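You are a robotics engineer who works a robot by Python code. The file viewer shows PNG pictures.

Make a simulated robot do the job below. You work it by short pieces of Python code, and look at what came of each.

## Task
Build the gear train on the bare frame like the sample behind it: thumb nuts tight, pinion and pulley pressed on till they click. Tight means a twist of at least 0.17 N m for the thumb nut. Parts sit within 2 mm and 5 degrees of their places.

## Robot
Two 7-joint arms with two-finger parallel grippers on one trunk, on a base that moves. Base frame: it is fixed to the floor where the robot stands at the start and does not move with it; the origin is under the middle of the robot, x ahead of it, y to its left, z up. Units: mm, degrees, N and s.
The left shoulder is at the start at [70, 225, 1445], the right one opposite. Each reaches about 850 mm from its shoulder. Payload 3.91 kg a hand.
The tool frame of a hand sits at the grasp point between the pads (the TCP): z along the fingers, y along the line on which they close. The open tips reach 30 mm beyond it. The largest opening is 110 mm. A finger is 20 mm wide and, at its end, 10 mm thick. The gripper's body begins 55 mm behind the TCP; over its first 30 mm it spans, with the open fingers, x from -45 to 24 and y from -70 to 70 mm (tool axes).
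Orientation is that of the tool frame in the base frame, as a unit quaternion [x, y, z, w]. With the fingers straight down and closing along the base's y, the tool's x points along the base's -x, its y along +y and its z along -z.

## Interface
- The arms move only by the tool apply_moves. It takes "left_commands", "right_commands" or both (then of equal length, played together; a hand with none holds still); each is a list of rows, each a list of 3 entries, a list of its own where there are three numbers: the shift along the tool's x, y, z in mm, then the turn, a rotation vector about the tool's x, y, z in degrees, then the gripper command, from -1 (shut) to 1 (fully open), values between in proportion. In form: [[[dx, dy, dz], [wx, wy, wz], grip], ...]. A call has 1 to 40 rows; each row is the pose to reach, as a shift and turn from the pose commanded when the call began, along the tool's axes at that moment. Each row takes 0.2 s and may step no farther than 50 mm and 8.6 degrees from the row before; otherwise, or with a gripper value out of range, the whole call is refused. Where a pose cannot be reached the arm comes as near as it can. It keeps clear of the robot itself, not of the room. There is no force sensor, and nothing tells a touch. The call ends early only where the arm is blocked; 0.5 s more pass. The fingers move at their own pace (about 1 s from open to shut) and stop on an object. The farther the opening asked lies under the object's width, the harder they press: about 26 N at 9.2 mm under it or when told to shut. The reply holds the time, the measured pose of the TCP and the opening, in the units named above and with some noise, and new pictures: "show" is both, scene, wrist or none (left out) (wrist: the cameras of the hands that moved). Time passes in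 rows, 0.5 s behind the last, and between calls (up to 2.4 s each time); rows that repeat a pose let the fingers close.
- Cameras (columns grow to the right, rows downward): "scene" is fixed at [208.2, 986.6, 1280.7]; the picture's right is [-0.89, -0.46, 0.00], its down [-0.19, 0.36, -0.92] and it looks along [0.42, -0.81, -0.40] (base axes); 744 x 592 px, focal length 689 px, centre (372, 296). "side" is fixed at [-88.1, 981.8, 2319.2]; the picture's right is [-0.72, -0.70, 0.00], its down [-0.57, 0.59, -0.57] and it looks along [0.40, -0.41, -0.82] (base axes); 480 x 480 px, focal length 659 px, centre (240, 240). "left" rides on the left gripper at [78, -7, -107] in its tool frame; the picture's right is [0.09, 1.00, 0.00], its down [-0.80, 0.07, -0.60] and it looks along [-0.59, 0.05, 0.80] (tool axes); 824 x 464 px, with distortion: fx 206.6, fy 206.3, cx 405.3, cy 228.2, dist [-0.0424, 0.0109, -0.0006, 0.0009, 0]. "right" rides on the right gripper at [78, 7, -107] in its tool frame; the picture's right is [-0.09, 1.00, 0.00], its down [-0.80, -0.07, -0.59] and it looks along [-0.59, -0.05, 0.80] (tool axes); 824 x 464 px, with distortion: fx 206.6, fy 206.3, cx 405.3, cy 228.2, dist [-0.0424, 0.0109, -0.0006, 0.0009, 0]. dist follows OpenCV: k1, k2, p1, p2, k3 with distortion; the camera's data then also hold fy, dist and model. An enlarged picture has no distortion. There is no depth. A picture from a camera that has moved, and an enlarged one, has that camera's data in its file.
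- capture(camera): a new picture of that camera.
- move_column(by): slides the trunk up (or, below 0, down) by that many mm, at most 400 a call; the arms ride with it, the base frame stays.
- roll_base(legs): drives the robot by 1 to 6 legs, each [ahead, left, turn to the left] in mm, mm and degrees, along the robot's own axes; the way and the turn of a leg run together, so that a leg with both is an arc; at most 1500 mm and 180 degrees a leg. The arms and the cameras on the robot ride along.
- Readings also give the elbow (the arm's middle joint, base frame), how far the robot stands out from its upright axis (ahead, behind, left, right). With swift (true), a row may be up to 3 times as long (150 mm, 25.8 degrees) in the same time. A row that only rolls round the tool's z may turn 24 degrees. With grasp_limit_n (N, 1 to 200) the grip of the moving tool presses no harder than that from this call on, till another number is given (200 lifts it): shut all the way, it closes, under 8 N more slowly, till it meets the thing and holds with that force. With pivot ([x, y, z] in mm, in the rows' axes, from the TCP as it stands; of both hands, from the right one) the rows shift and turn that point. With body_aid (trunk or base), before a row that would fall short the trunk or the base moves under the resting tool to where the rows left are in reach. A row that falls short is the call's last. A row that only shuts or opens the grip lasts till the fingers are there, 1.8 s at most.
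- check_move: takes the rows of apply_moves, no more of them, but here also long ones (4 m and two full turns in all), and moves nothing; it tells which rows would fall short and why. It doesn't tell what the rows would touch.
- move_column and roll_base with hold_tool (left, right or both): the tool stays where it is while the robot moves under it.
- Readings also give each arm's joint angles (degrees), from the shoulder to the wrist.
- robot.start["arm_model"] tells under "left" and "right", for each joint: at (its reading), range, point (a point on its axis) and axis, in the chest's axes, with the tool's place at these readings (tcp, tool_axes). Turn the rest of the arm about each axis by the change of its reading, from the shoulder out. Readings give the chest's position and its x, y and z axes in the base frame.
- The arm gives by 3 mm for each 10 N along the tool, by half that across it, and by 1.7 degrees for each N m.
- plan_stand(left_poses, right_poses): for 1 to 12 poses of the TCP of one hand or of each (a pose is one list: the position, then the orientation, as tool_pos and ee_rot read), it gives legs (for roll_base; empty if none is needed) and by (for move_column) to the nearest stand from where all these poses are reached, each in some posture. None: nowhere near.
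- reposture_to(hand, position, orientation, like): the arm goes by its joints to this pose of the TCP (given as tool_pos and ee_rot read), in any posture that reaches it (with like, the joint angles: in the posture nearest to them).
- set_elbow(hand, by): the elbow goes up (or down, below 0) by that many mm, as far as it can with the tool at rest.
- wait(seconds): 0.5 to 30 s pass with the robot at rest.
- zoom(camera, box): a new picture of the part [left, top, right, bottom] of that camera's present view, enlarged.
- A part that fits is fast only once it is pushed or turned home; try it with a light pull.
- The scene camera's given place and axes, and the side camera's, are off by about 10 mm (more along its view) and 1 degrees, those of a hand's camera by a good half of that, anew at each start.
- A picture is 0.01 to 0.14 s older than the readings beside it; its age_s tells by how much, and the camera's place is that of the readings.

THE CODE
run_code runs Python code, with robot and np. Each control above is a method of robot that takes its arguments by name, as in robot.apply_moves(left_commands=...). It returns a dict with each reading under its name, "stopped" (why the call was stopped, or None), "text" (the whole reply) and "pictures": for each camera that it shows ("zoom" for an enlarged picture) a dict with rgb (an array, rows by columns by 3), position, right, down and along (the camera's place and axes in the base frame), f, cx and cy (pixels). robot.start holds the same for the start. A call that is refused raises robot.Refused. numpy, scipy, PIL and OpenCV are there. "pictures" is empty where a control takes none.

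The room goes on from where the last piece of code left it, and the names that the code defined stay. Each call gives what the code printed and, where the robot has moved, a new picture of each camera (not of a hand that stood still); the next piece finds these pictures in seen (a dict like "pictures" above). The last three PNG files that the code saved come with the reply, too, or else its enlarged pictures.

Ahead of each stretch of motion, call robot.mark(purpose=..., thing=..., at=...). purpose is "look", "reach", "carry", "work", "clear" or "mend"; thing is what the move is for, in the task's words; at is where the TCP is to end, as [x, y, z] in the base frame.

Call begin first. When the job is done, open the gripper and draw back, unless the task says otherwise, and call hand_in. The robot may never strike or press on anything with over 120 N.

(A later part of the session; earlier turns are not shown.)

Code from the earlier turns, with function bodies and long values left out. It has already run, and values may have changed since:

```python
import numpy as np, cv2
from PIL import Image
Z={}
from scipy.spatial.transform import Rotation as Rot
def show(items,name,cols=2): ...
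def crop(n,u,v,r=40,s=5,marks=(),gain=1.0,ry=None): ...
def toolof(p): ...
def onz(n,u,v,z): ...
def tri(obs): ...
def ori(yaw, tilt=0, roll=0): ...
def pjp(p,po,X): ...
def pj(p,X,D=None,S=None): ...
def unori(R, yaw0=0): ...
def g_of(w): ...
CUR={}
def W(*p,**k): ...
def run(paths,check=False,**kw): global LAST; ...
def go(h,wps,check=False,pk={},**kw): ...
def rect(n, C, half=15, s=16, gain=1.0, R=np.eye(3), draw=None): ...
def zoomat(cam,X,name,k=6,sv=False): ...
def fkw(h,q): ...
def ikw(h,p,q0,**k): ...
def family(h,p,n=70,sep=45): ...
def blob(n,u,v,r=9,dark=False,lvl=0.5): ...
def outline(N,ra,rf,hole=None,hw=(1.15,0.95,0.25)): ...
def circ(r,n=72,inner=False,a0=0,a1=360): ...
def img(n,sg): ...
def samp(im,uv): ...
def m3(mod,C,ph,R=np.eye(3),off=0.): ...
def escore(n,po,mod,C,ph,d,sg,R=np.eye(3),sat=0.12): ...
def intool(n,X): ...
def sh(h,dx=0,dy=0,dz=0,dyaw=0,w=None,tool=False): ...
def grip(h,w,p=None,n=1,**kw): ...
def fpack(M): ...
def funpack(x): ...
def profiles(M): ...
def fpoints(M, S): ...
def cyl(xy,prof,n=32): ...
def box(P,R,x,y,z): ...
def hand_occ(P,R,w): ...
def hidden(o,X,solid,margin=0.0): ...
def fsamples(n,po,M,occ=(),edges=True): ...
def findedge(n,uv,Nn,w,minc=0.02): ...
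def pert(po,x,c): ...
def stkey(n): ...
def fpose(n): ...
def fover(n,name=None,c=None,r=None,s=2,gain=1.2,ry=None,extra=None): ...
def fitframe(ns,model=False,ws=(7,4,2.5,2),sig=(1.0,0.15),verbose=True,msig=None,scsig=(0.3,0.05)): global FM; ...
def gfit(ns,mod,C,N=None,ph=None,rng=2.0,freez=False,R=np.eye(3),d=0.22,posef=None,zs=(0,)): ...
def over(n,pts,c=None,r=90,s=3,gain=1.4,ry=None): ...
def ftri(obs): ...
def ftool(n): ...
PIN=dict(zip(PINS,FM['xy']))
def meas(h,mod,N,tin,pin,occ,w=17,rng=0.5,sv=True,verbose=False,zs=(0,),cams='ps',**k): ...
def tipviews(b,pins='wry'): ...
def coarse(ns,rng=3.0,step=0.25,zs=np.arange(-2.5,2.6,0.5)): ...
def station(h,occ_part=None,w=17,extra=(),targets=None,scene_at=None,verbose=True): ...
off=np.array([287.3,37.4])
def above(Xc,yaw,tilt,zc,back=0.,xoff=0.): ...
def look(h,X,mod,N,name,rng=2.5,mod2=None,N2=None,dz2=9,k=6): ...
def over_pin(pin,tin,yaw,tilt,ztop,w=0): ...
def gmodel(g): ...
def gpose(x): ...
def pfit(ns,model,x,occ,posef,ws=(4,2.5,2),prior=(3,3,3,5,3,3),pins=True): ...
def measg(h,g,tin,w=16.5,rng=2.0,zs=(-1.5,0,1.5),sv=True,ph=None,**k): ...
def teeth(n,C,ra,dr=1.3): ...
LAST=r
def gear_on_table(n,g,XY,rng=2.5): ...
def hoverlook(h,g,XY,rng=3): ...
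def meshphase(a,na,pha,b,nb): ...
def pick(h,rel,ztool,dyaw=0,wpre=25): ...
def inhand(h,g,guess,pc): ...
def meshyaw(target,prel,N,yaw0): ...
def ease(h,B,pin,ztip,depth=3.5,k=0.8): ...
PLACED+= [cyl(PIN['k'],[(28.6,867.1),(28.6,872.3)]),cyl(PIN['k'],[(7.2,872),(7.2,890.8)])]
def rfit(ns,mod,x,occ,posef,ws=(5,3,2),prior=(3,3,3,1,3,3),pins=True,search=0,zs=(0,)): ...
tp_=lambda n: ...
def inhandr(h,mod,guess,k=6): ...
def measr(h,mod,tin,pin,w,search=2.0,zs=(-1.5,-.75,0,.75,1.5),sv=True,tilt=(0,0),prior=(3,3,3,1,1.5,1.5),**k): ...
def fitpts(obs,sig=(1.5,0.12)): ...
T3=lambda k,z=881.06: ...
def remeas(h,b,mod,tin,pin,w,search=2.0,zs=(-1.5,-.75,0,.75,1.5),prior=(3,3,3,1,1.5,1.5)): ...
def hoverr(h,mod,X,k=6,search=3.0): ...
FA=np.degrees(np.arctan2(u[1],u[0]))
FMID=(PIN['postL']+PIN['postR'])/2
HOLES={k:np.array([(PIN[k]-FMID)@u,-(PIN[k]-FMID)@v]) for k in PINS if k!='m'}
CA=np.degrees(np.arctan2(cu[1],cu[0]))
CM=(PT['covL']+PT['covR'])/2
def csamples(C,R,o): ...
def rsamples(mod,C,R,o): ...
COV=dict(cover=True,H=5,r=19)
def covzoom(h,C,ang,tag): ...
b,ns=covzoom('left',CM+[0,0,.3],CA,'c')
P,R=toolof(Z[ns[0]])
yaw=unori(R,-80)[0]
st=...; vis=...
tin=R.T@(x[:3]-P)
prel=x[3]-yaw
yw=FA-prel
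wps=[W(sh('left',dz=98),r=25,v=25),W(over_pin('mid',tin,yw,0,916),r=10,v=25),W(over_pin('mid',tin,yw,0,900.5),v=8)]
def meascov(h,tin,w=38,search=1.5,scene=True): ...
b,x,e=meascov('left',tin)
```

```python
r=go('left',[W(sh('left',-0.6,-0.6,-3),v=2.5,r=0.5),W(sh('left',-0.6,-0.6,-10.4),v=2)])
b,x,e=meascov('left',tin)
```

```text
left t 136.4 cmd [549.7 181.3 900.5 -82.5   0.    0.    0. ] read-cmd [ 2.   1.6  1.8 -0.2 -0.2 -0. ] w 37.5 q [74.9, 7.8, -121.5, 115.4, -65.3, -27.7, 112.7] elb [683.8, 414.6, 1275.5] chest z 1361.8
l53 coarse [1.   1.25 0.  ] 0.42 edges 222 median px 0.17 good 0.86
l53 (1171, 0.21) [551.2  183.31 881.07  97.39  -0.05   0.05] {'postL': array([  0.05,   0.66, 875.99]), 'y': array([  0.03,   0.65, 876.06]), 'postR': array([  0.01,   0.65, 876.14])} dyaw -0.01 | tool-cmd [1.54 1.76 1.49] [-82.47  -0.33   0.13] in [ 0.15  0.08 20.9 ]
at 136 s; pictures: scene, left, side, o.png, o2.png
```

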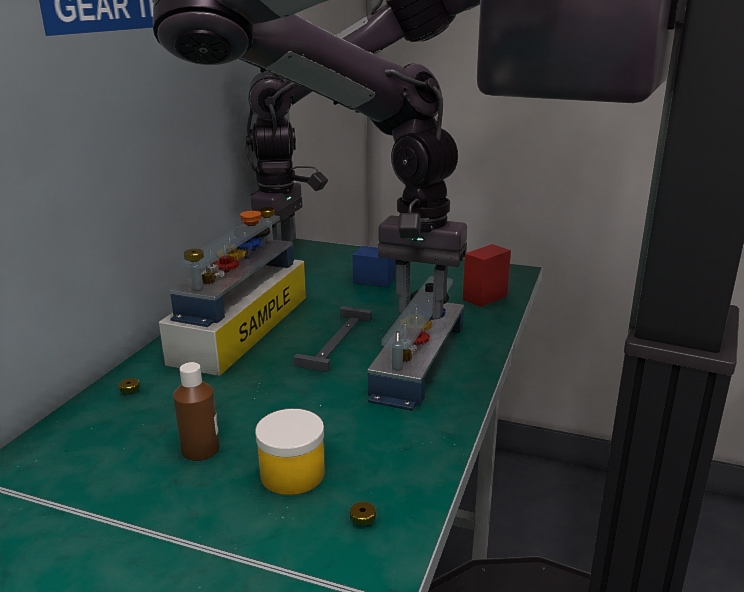

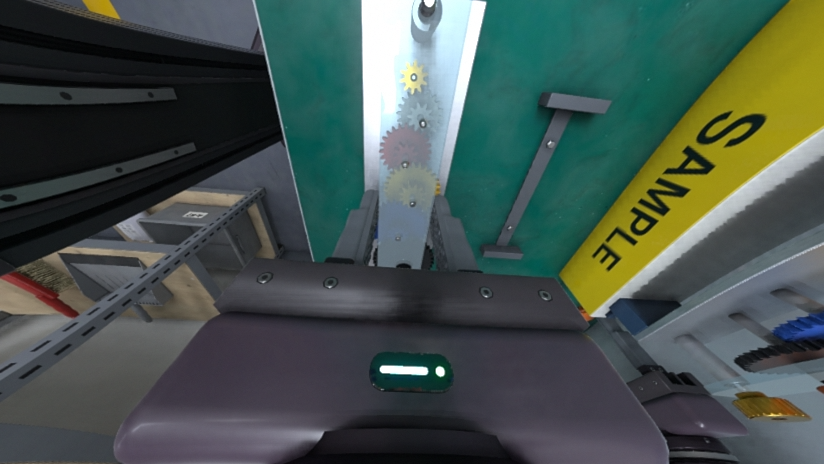

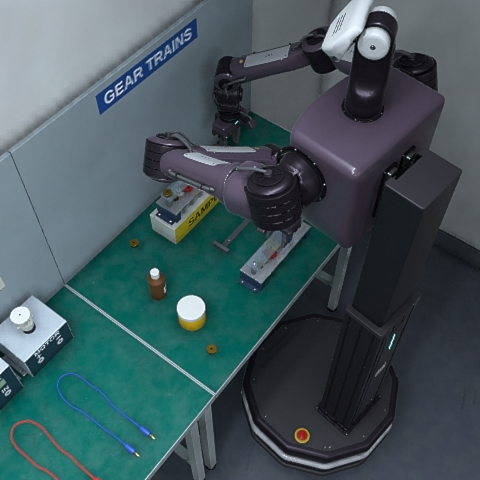

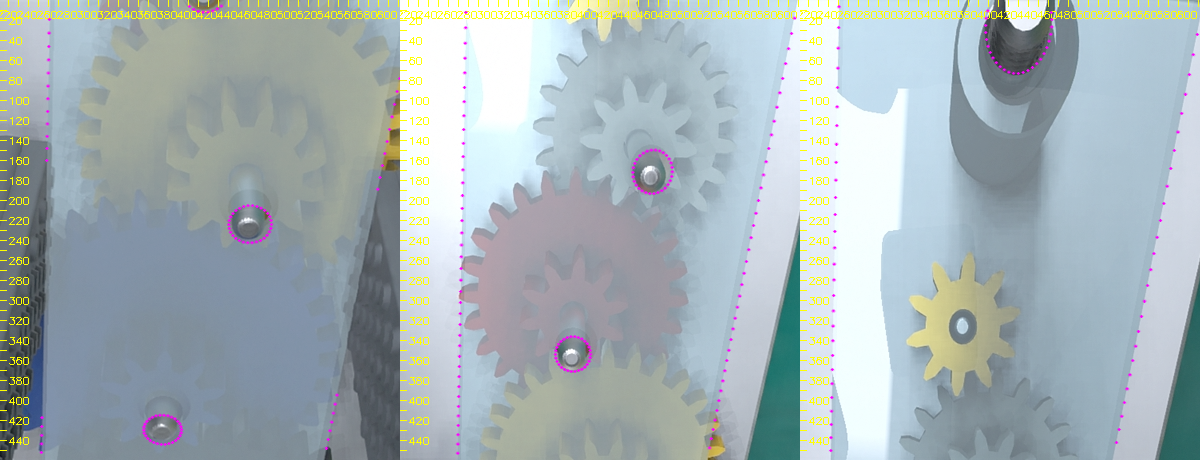

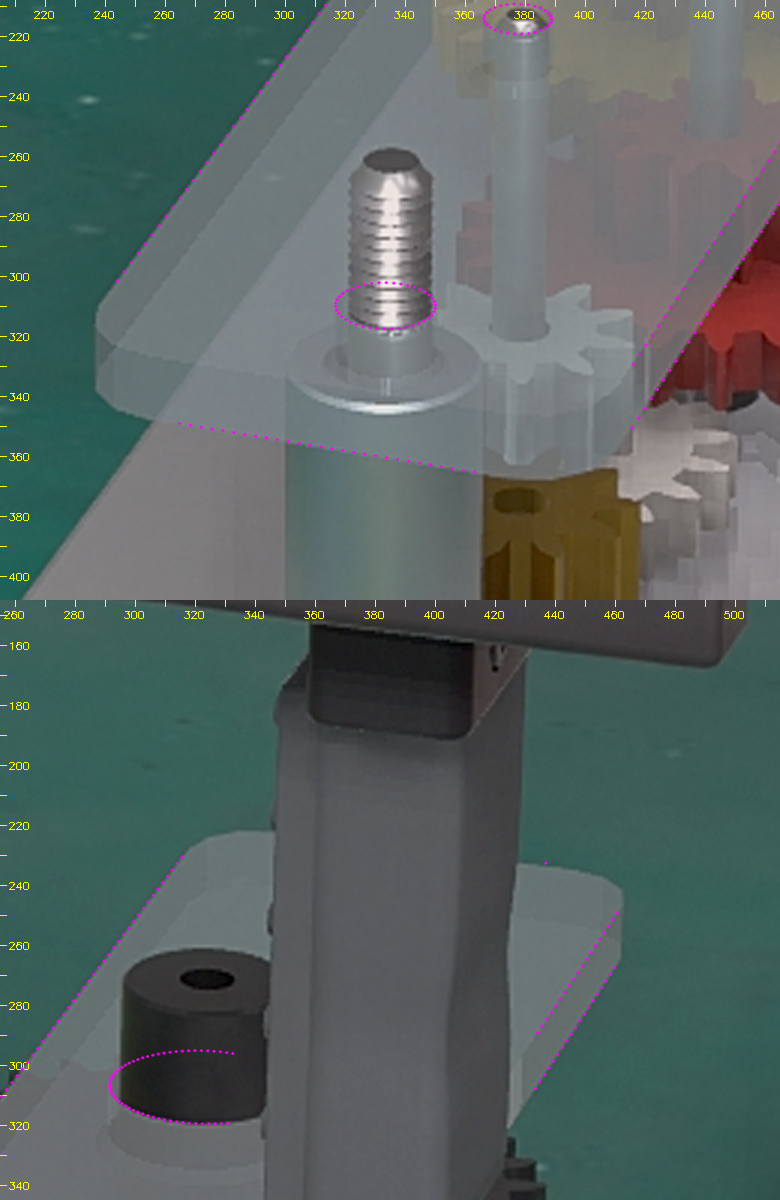

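```python
robot.mark(purpose='clear',thing='cover',at=sh('left',dz=45)[:3].tolist())
r=grip('left',50)
N1=np.array([468.3,510.5])
wl=[W(sh('left',dz=45),r=15,v=25),W(N1[0],N1[1],935,-22,0,0,42,r=40),W(N1[0],N1[1],852,-22,0,0,42,v=25)]
rr=go('left',wl+[W(N1[0],N1[1],833,-22,0,0,42)],check=True);assert 'every row' in rr['text']
robot.mark(purpose='reach',thing='thumb nut',at=[N1[0],N1[1],833])
r=go('left',wl)
p=zoomat('left',np.r_[N1,808],'ln1',6);zoomat('scene',np.r_[N1,812],'sn1',6)
C=onz('ln1',*blob('ln1',*pj('ln1',np.r_[N1,812.4]),25,True),812.4);print(C)
show([crop('ln1',412,230,160,2,gain=1.3),crop('sn1',372,296,80,4,gain=1.6),crop('s_a',196,180,105,3,gain=1.3)],'o.png',3)
```

```text
left t 137.5 cmd [549.7 181.3 900.5 -82.5   0.    0.   50. ] read-cmd [ 1.9  1.7  1.3 -0.2 -0.2  0.2] w 50.4 q [74.8, 7.7, -121.6, 115.3, -65.3, -27.7, 112.7] elb [683.8, 414.6, 1275.5] chest z 1361.8
15 rows; every row is in reach
left t 141.7 cmd [468.3 510.5 852.  -22.    0.    0.   42. ] read-cmd [ 1.2  0.8  0.7 -0.1 -0.1  0.1] w 42.8 q [55.3, 91.3, -127.9, 124.0, -20.4, -31.6, 77.7] elb [394.9, 690.5, 1344.2] chest z 1360.2
blob moved ln1 (411.8165828993769, 246.8998075309383) (416.4, 251.0) 1405
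[468.3 510.5 812.4]
at 142 s; pictures: scene, left, side, o.png
```

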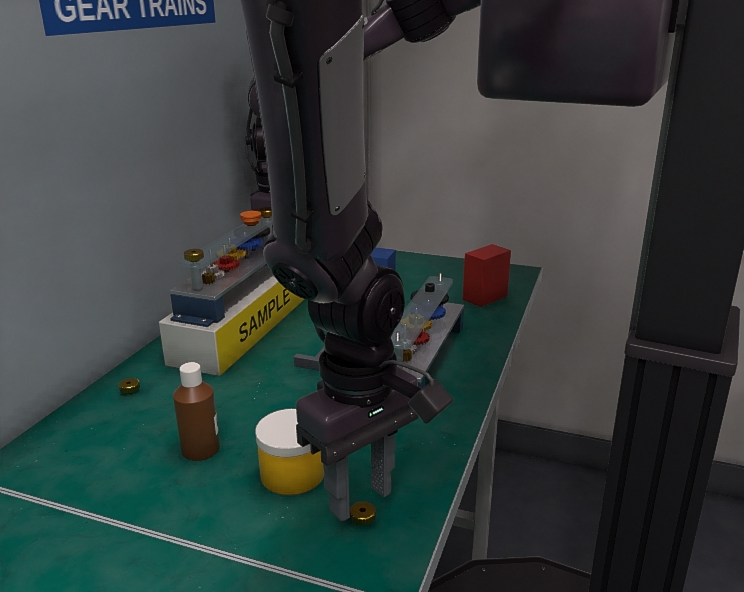

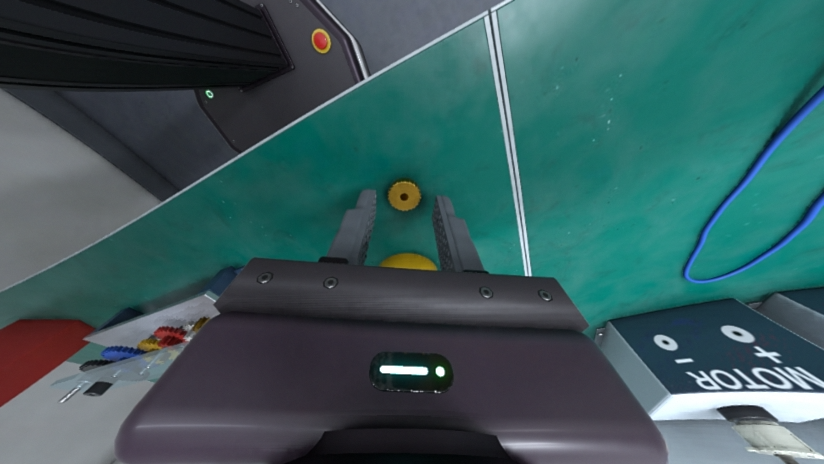

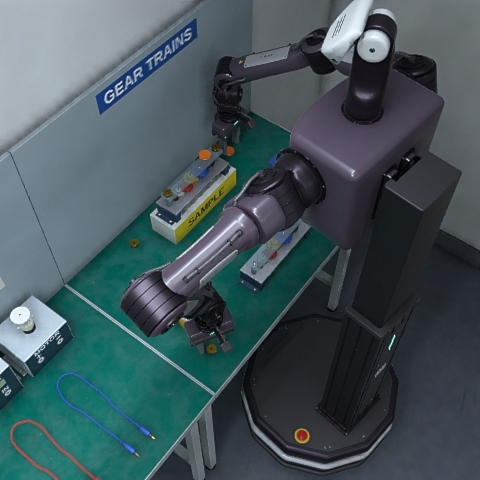

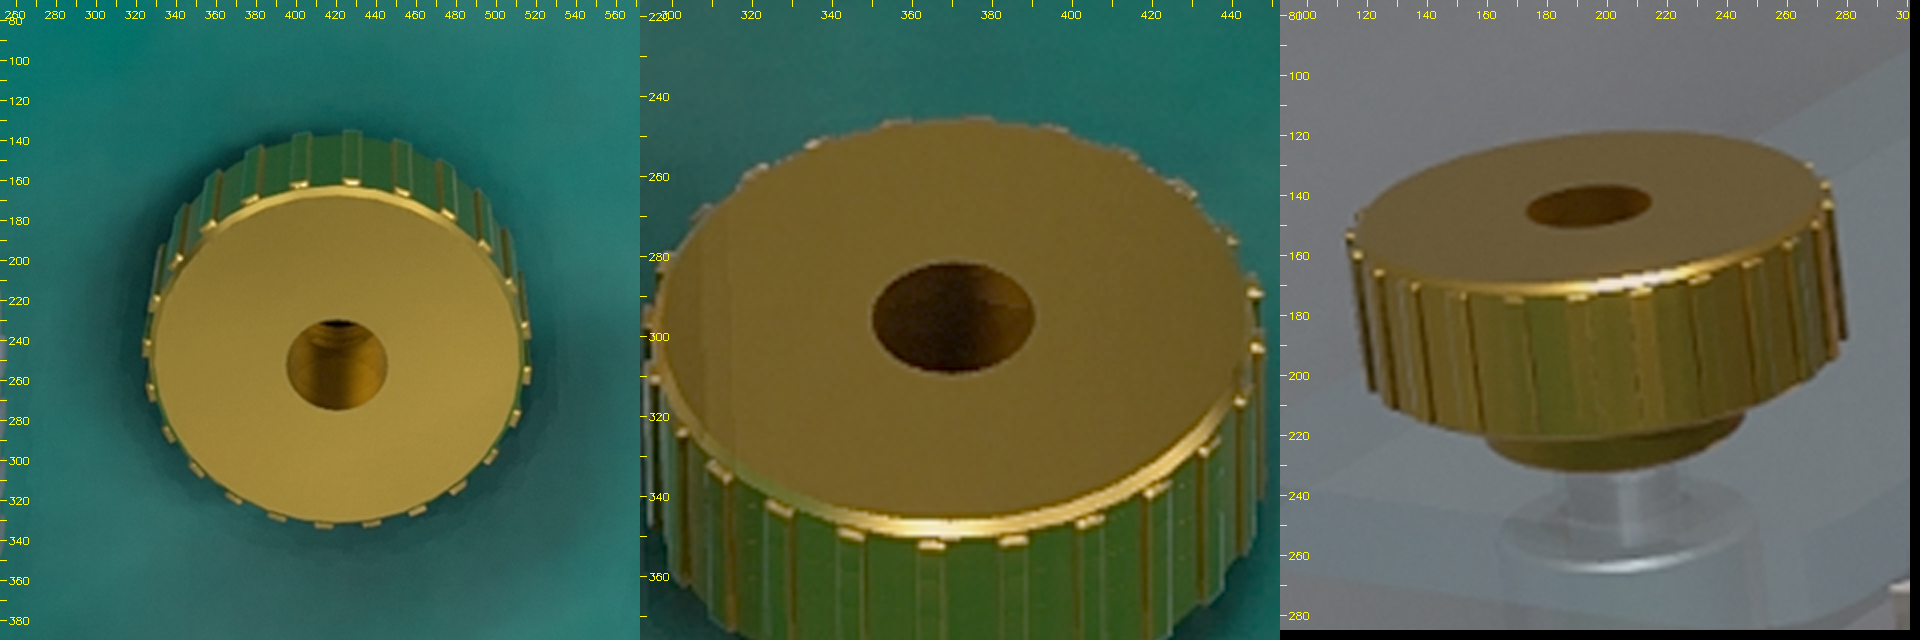

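```python
X,e=tri([('ln1',421,252),('sn1',370.3,295.3)]);print(X,e)
C=onz('ln1',421,252,812.4)
for lo,hi in ((3.1,3.8),(11.8,13.2)): print([(round(r_,2),round(escore('ln1',tp_('ln1'),circ(r_,60),C,0,0.1,0.6),2)) for r_ in np.arange(lo,hi,0.1)])
NUT=dict(circles=[(3.42,0,'full'),(12.35,0,'far'),(12.8,-8.7,'near')],sides=[],H=13,r=13)
NUT['scene']=dict(circles=[(3.42,0,'full'),(12.35,0,'far'),(12.8,-8.7,'near'),(7,-13,(-55,55))],sides=[(12.9,-1,-8)])
x,vis,st=rfit(['ln1'],NUT,np.r_[C,0,0,0],[],tp_,prior=(3,3,.7,1,.2,.2),pins=False);P,R=toolof(Z['ln1']);rel=x[:3]-P;print(x.round(2),st,rel)
sx=np.r_[PIN['postL']+off,894.45+69.6,0,0,0];x2,vis2,st=rfit(['s_a'],NUT,sx,[],tp_,prior=(1,1,1,1,.2,.2),pins=False);print(x2,st)
show([over('ln1',[vis['ln1']],r=140,s=2),over('s_a',[vis2['s_a']],r=93,s=3)],'o.png')
```

```text
[468.11084715 511.64572721 813.56555758] [0.6, 0.6]
[(3.1, 0.32), (3.2, 0.43), (3.3, 0.57), (3.4, 0.59), (3.5, 0.45), (3.6, 0.3), (3.7, 0.16)]
[(11.8, 0.23), (11.9, 0.35), (12.0, 0.46), (12.1, 0.48), (12.2, 0.4), (12.3, 0.43), (12.4, 0.51), (12.5, 0.5), (12.6, 0.46), (12.7, 0.43), (12.8, 0.4), (12.9, 0.39), (13.0, 0.35), (13.1, 0.29)]
[470.55 511.   810.18  -0.     0.04   0.09] (177, 0.46) [  0.22111209  -0.87937497 -42.51494665]
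[826.17231595 321.56266241 963.51837898   0.0014394    0.2870827
   0.28408926] (224, 0.53)
at 142 s; pictures: o.png
```

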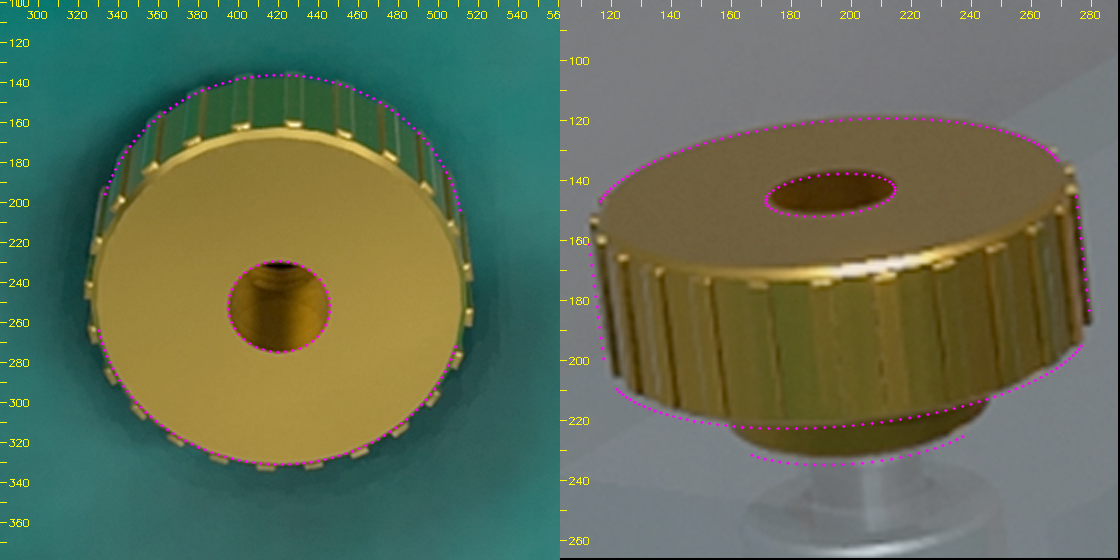

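```python
NUT=dict(circles=[(3.33,0,'full'),(12.4,-0.35,'far'),(12.65,-8.4,'near')],sides=[],H=13,r=13)
NUT['scene']=dict(circles=[(3.33,0,'full'),(12.15,0,'far'),(12.6,-8.45,'near'),(7,-12.7,(-55,55))],sides=[(12.75,-1,-8)])
x,vis,st=rfit(['ln1'],NUT,np.r_[C,0,0,0],[],tp_,prior=(3,3,.3,1,.2,.2),pins=False);rel=x[:3]-P;print(x.round(2),st,rel)
r=pick('left',rel,20.3,wpre=34)
tin=inhandr('left',NUT,np.array([0,0,20.7]))
wps=[W(sh('left',dz=108),r=35),W(over_pin('postL',tin,-22,0,922),r=10),W(over_pin('postL',tin,-22,0,892.1+13+3.5),v=8)]
for w in wps[1:]: w['p'][:4]-=[0.3,0.6,0.8,0]
e0=over_pin('postL',tin,-22,0,900);e1=e0.copy();e1[3]-=315
rr=go('left',wps+[W(e0),W(e1)],check=True)
```

```text
[469.71 511.31 811.91  -0.     0.06   0.05] (174, 0.47) [ -0.61725593  -0.56989578 -40.78254076]
left t 143.7 cmd [467.7 509.9 831.5 -22.    0.    0.    0. ] read-cmd [ 0.9 -0.1  0.9 -0.1 -0.1  0.2] w 23.9 q [53.3, 87.1, -128.9, 120.7, -17.0, -31.3, 78.4] elb [413.7, 686.4, 1328.6] chest z 1360.2
in hand [468.24 510.08 811.38   0.    -0.03  -0.02] (137, 0.31) in tool [-0.73  0.06 22.07]
54 rows; left hand would fall short: row 27, 28, 29, 30, 31, 32 (row 27: joint 5, 7 at its end (1 is at the shoulder); short by 2.0 mm and 155.0 degrees; another posture of the arm reaches the last pose; with body_aid the robot looks for a place from which the rows are in reach)
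at 144 s; pictures: scene, left, side, o.png
```

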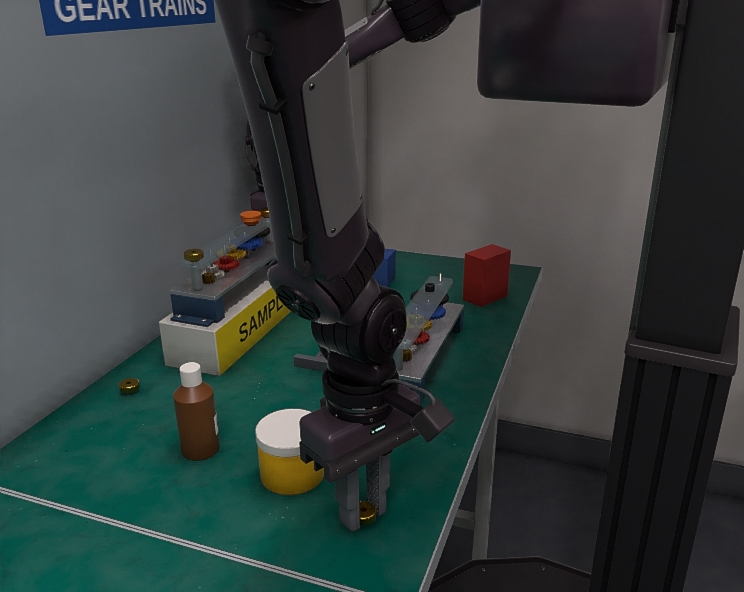

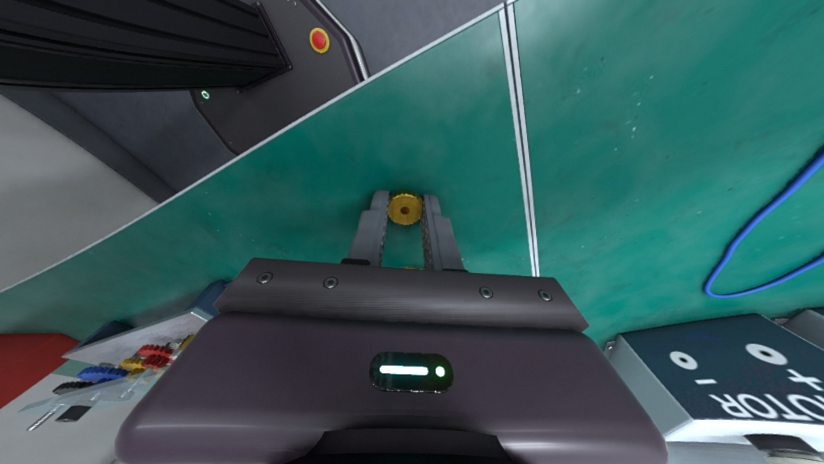

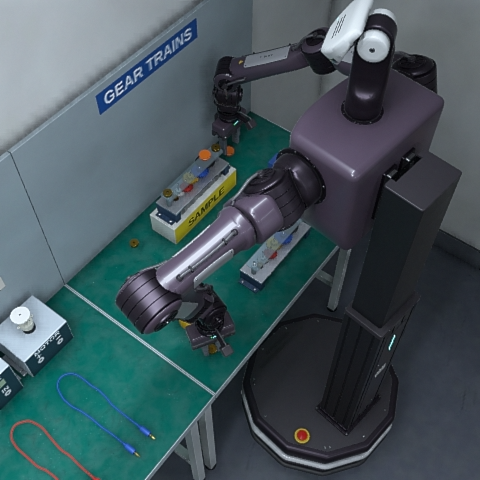

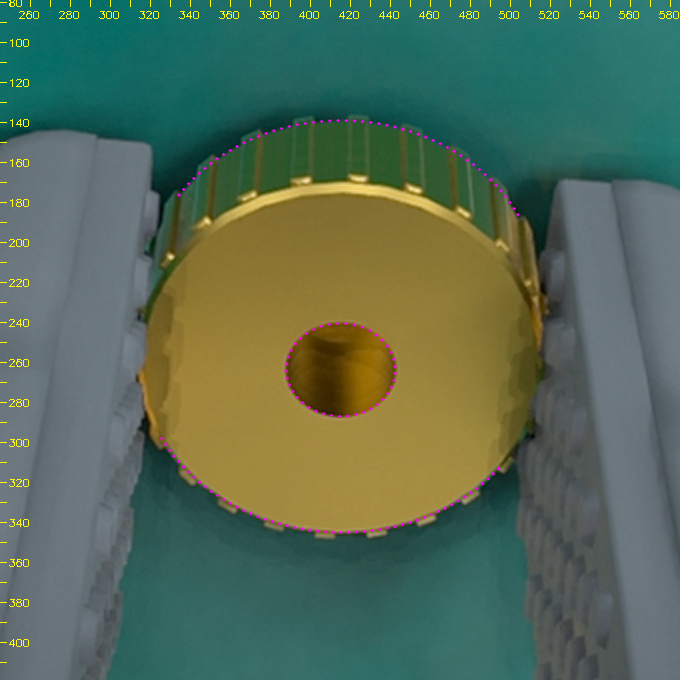

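```python
def torows(start,path):
    R=ori(*start[3:6]);out=[];prev=np.zeros(3)
    for p in path:
        w=np.degrees(Rot.from_matrix(R.T@ori(*p[3:6])).as_rotvec());a=np.linalg.norm(w)
        if a>1e-6: w=min([w/a*(a+360*k) for k in (-1,0,1)],key=lambda c:np.linalg.norm(c-prev))
        prev=w;out.append([(R.T@(p[:3]-start[:3])).round(3).tolist(),w.round(3).tolist(),round(g_of(p[6]),4)])
    return out
rr=go('left',wps+[W(e0),W(e1)],check=True);assert 'every row' in rr['text']
robot.mark(purpose='carry',thing='thumb nut',at=over_pin('postL',tin,-22,0,903)[:3].tolist())
r=go('left',wps)
PLACED.append(box(np.r_[FMID,881.1],Rot.from_euler('z',FA,degrees=True).as_matrix(),(-116,116),(-19,19),(0,-5)));COVOCC=PLACED.pop()
b,x,tin,B=measr('left',NUT,tin,'postL',24.5,targets=[([535,275,845],4),([550,200,870],4)],prior=(3,3,3,1,.7,.7))
Image.fromarray(np.vstack([fover(b+'f0',s=1),fover(b+'f1',s=1)])).save('o2.png')
```

```text
54 rows; every row is in reach
left t 146.6 cmd [536.9 284.8 929.9 -22.    0.    0.    0. ] read-cmd [-1.   0.  -1.4 -0.1 -0.1  0.2] w 23.9 q [66.1, 37.4, -111.9, 131.7, -74.3, -38.3, 160.1] elb [621.8, 557.4, 1251.5] chest z 1359.1
l55 coarse [-0.75 -0.75 -0.5 ] 0.32 edges 153 median px 0.19 good 0.93
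l55 (230, 0.34) top [536.5  284.48 908.74] tilt [-0.09  0.72] bottom err [-1.51 -0.7 ] z 895.74 | tool [536.82 284.4  929.53] [-22.02  -0.13   0.18] tool-cmd [-0.03 -0.36 -0.34] in [ 0.28  0.01 20.79]
at 147 s; pictures: scene, left, side, o.png, o2.png
```

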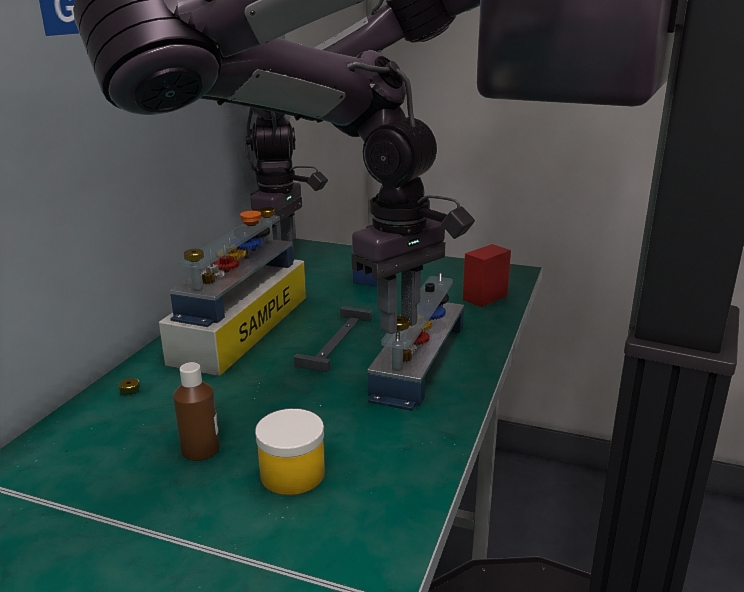

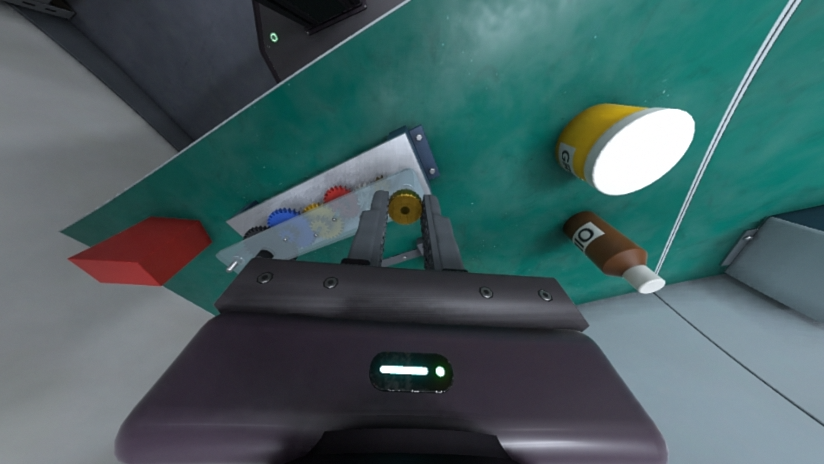

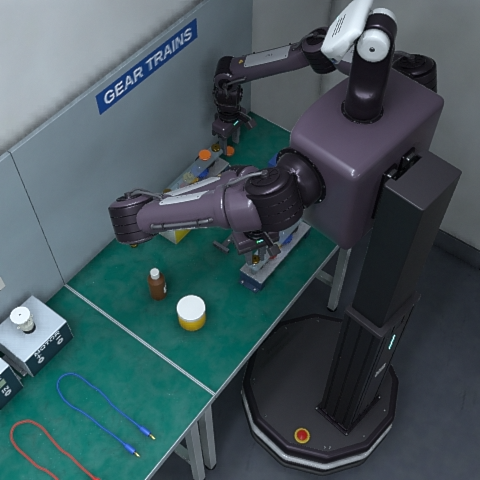

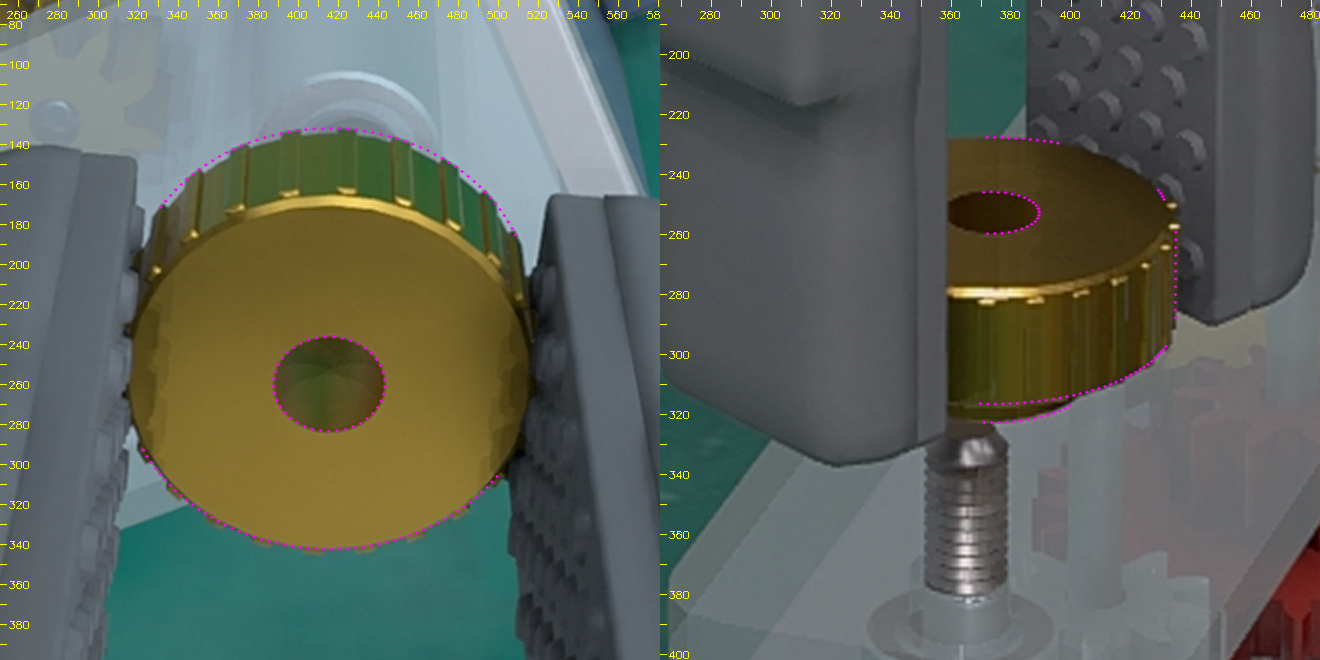

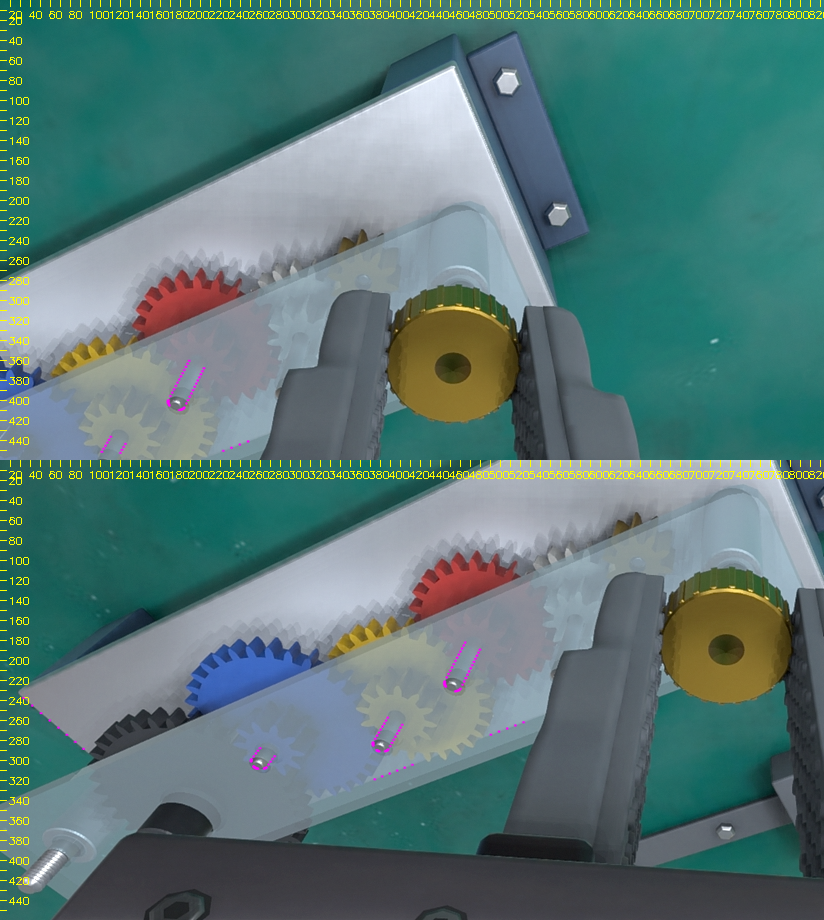

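```python
import inspect
a=zoomat('left',[537.8,285.1,897],'t1',6); b_=zoomat('scene',[537.8,285.1,897],'t2',8)
from PIL import Image
Image.fromarray(a['rgb']).save('a.png');Image.fromarray(b_['rgb']).save('b.png')
print(LAST['text'])
```

```text
t: 146.6
left_tool_pos: [535.9, 284.8, 928.5]
left_ee_rot: [0.192, 0.981, -0.002, -0.001]
left_gripper_width: 23.9
left_joint angles: [66.1, 37.4, -111.9, 131.7, -74.3, -38.3, 160.1]
left_elbow: [621.8, 557.4, 1251.5]
right_tool_pos: [911.7, 1.4, 860.9]
right_ee_rot: [-0.063, 0.998, -0.001, 0.0]
right_gripper_width: 49.8
right_joint angles: [72.3, 13.2, -109.6, 43.4, -61.1, 4.2, 117.5]
right_elbow: [681.3, -108.2, 1264.1]
left joints allow a turn about the tool's z of: [340.0, -10.0]
trunk travel left (down, up): [-856.0, 84.0]
robot x, y, heading: [328.8, 162.5, 0.4]
stands out: [633.0, 265.0, 466.0, 351.0]
chest position: [333.6, 161.0, 1359.1]
chest axes: [[1.0, 0.0072, -0.0041], [-0.0072, 1.0, -0.0005], [0.0041, 0.0005, 1.0]]
at 147 s; pictures: a.png, b.png
```

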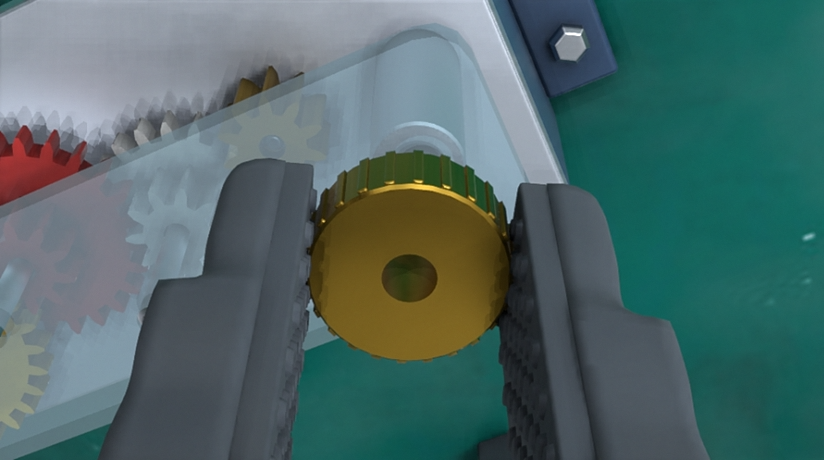

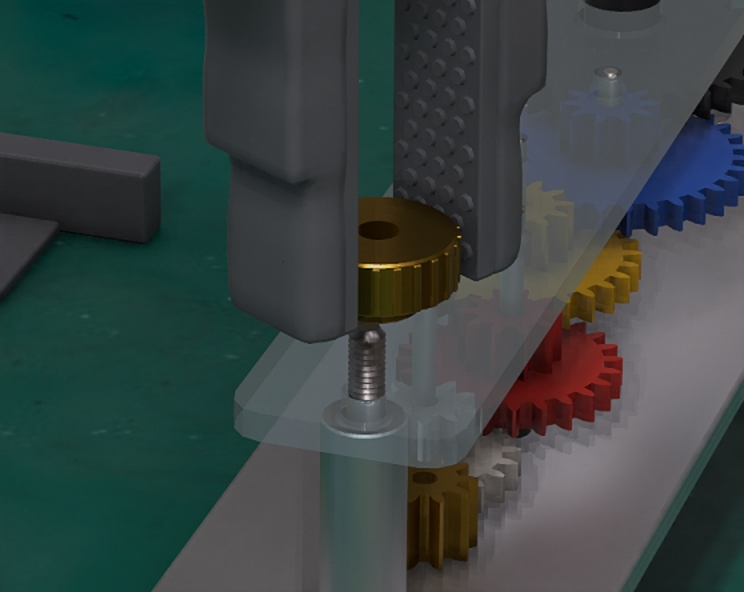

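```python
robot.mark(purpose='carry',thing='thumb nut',at=[538.1,285.4,923.7])
r=ease('left',B,'postL',892.1,depth=2.6,k=0.9)
TG=[([535,275,845],4),([550,200,870],4)]
b,x,tin,B=measr('left',NUT,tin,'postL',24.5,targets=TG,prior=(3,3,3,1,.7,.7))
```

```text
left t 147.4 cmd [538.2 285.4 923.6 -22.    0.    0.    0. ] read-cmd [ 0.6 -0.5  0.1 -0.1 -0.1  0.1] w 23.9 q [65.5, 37.7, -112.2, 130.5, -73.0, -38.8, 158.3] elb [619.2, 555.3, 1250.3] chest z 1359.1
l56 coarse [-0.25 -1.   -0.5 ] 0.29 edges 147 median px 0.19 good 0.91
l56 (245, 0.48) top [538.55 284.86 901.94] tilt [-0.48  0.69] bottom err [ 0.54 -0.4 ] z 888.94 | tool [538.51 284.91 923.34] [-22.01  -0.21   0.12] tool-cmd [ 0.29 -0.49 -0.29] in [-0.14  0.02 21.4 ]
at 147 s; pictures: scene, left, side, o.png
```

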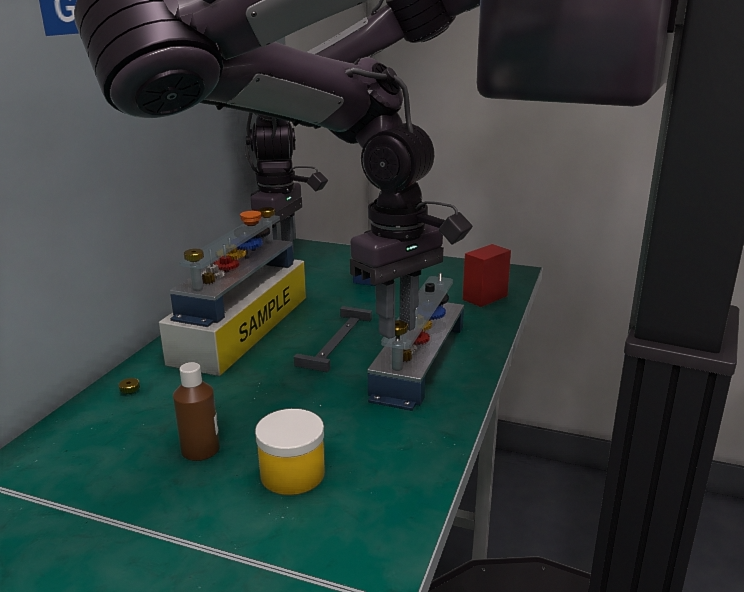

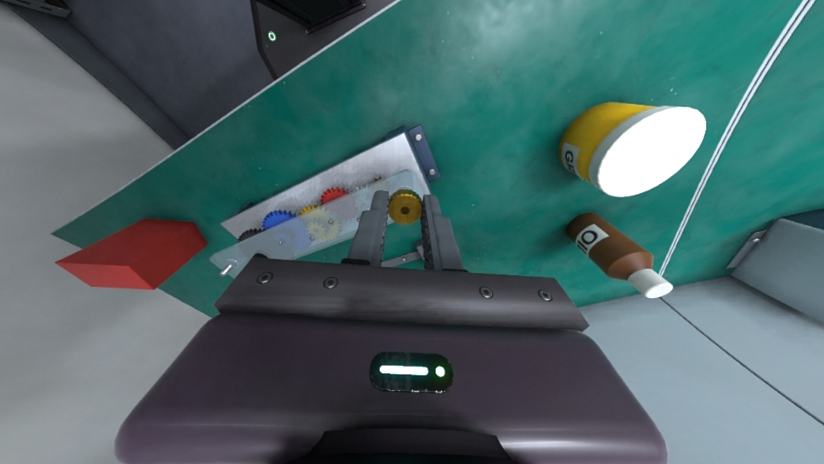

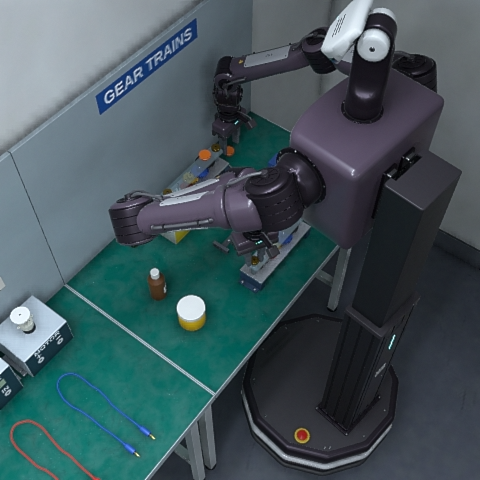

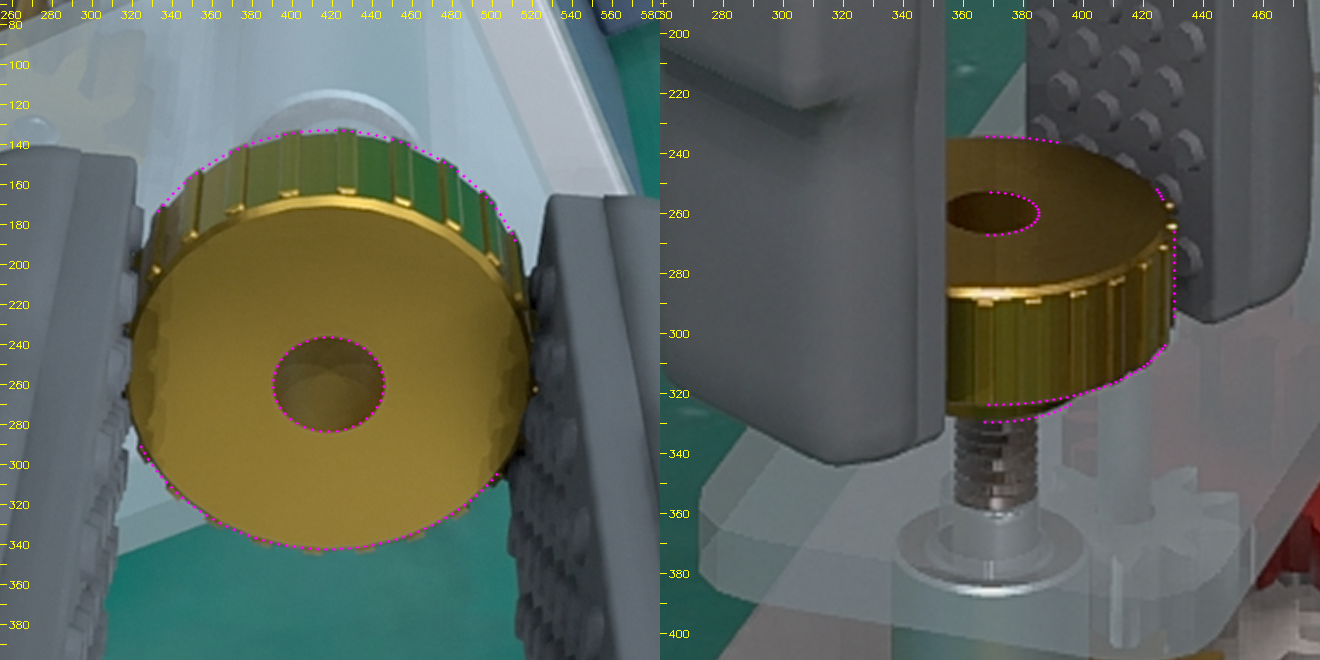

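```python
robot.mark(purpose='carry',thing='thumb nut',at=[537.9,285.7,920.6])
r=go('left',[W(sh('left',-0.3,0.3,-3.0),v=1.8)])
b,x,tin2,B=measr('left',NUT,tin,'postL',24.5,targets=TG,prior=(3,3,3,1,.7,.7))
```

```text
left t 148.3 cmd [537.9 285.7 920.6 -22.    0.    0.    0. ] read-cmd [ 0.8  0.3  0.5 -0.1 -0.1  0.1] w 23.9 q [65.2, 37.8, -112.4, 130.1, -72.5, -39.1, 157.6] elb [619.2, 553.2, 1246.4] chest z 1359.1
l57 coarse [ 0.75 -0.5   0.5 ] 0.3 edges 141 median px 0.21 good 0.89
l57 (247, 0.5) top [538.27 285.06 899.65] tilt [-0.49  0.85] bottom err [ 0.23 -0.21] z 886.65 | tool [538.37 285.08 920.73] [-22.01  -0.21   0.18] tool-cmd [ 0.45 -0.62  0.1 ] in [ 0.    0.01 21.08]
at 148 s; pictures: scene, side, o.png
```

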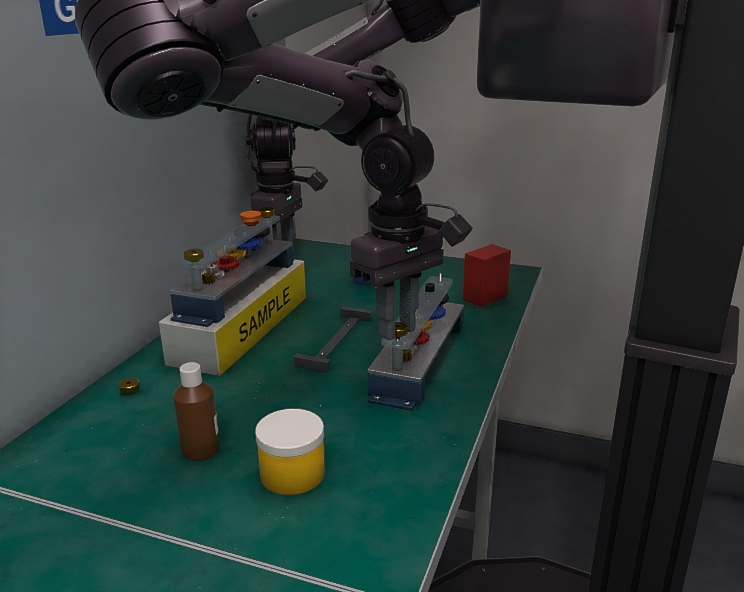

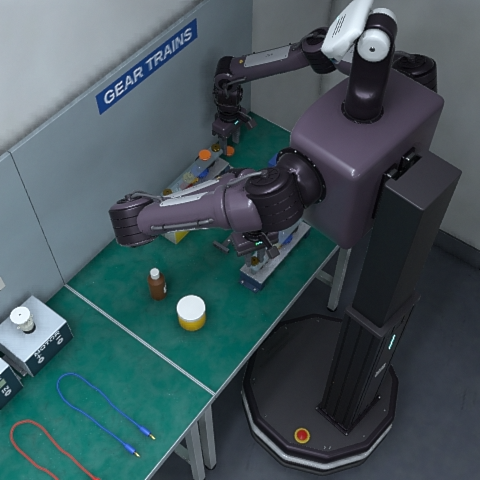

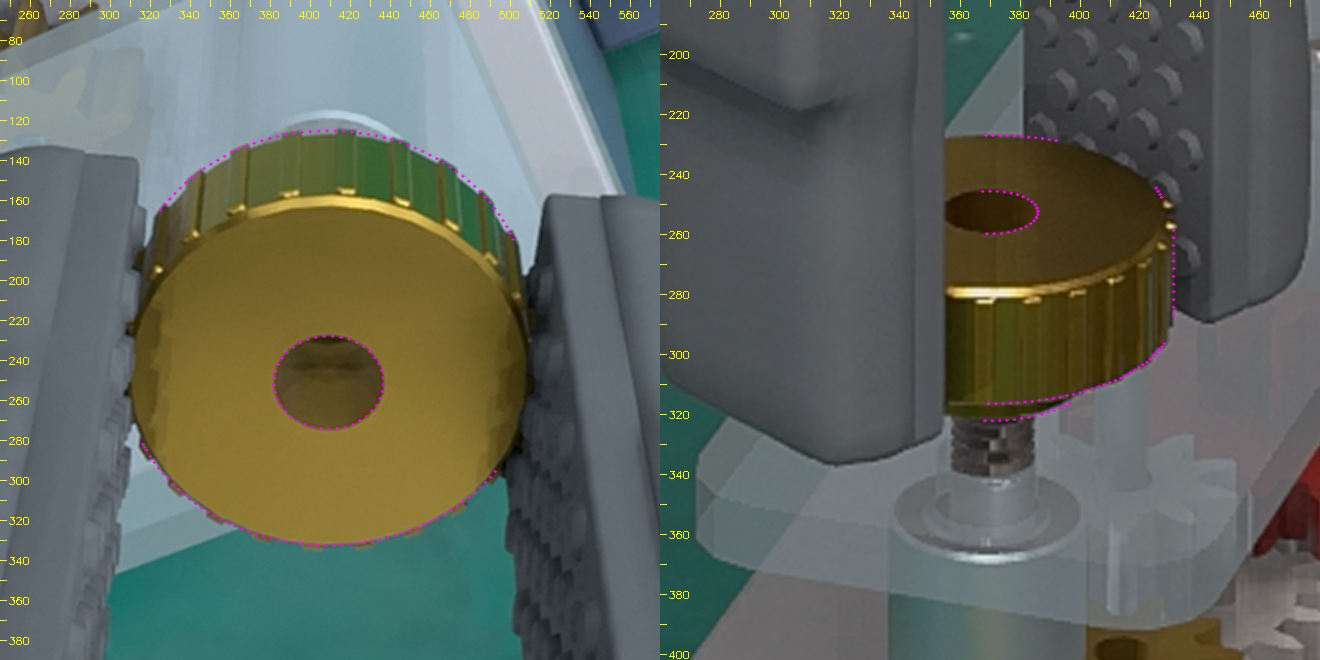

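```python
robot.mark(purpose='carry',thing='thumb nut',at=[537.7,285.8,918.1])
r=go('left',[W(sh('left',-0.2,0.1,-2.5),v=1.8)])
b,x,tin2,B=measr('left',NUT,tin2,'postL',24.5,targets=TG,prior=(3,3,3,1,.7,.7))
```

```text
left t 148.8 cmd [537.7 285.8 918.1 -22.    0.    0.    0. ] read-cmd [-1.5 -0.5  1.7 -0.1 -0.2  0.2] w 23.9 q [65.0, 38.0, -112.5, 130.0, -72.1, -39.3, 157.1] elb [614.6, 556.9, 1249.4] chest z 1359.6
l58 coarse [ 1.   -0.75  0.  ] 0.29 edges 132 median px 0.18 good 0.85
l58 (244, 0.42) top [537.95 285.02 897.84] tilt [-0.43  0.56] bottom err [-0.03 -0.23] z 884.84 | tool [537.95 285.1  919.35] [-22.    -0.18   0.19] tool-cmd [ 0.23 -0.7   1.22] in [-0.1   0.   21.51]
at 149 s; pictures: scene, side, o.png
```

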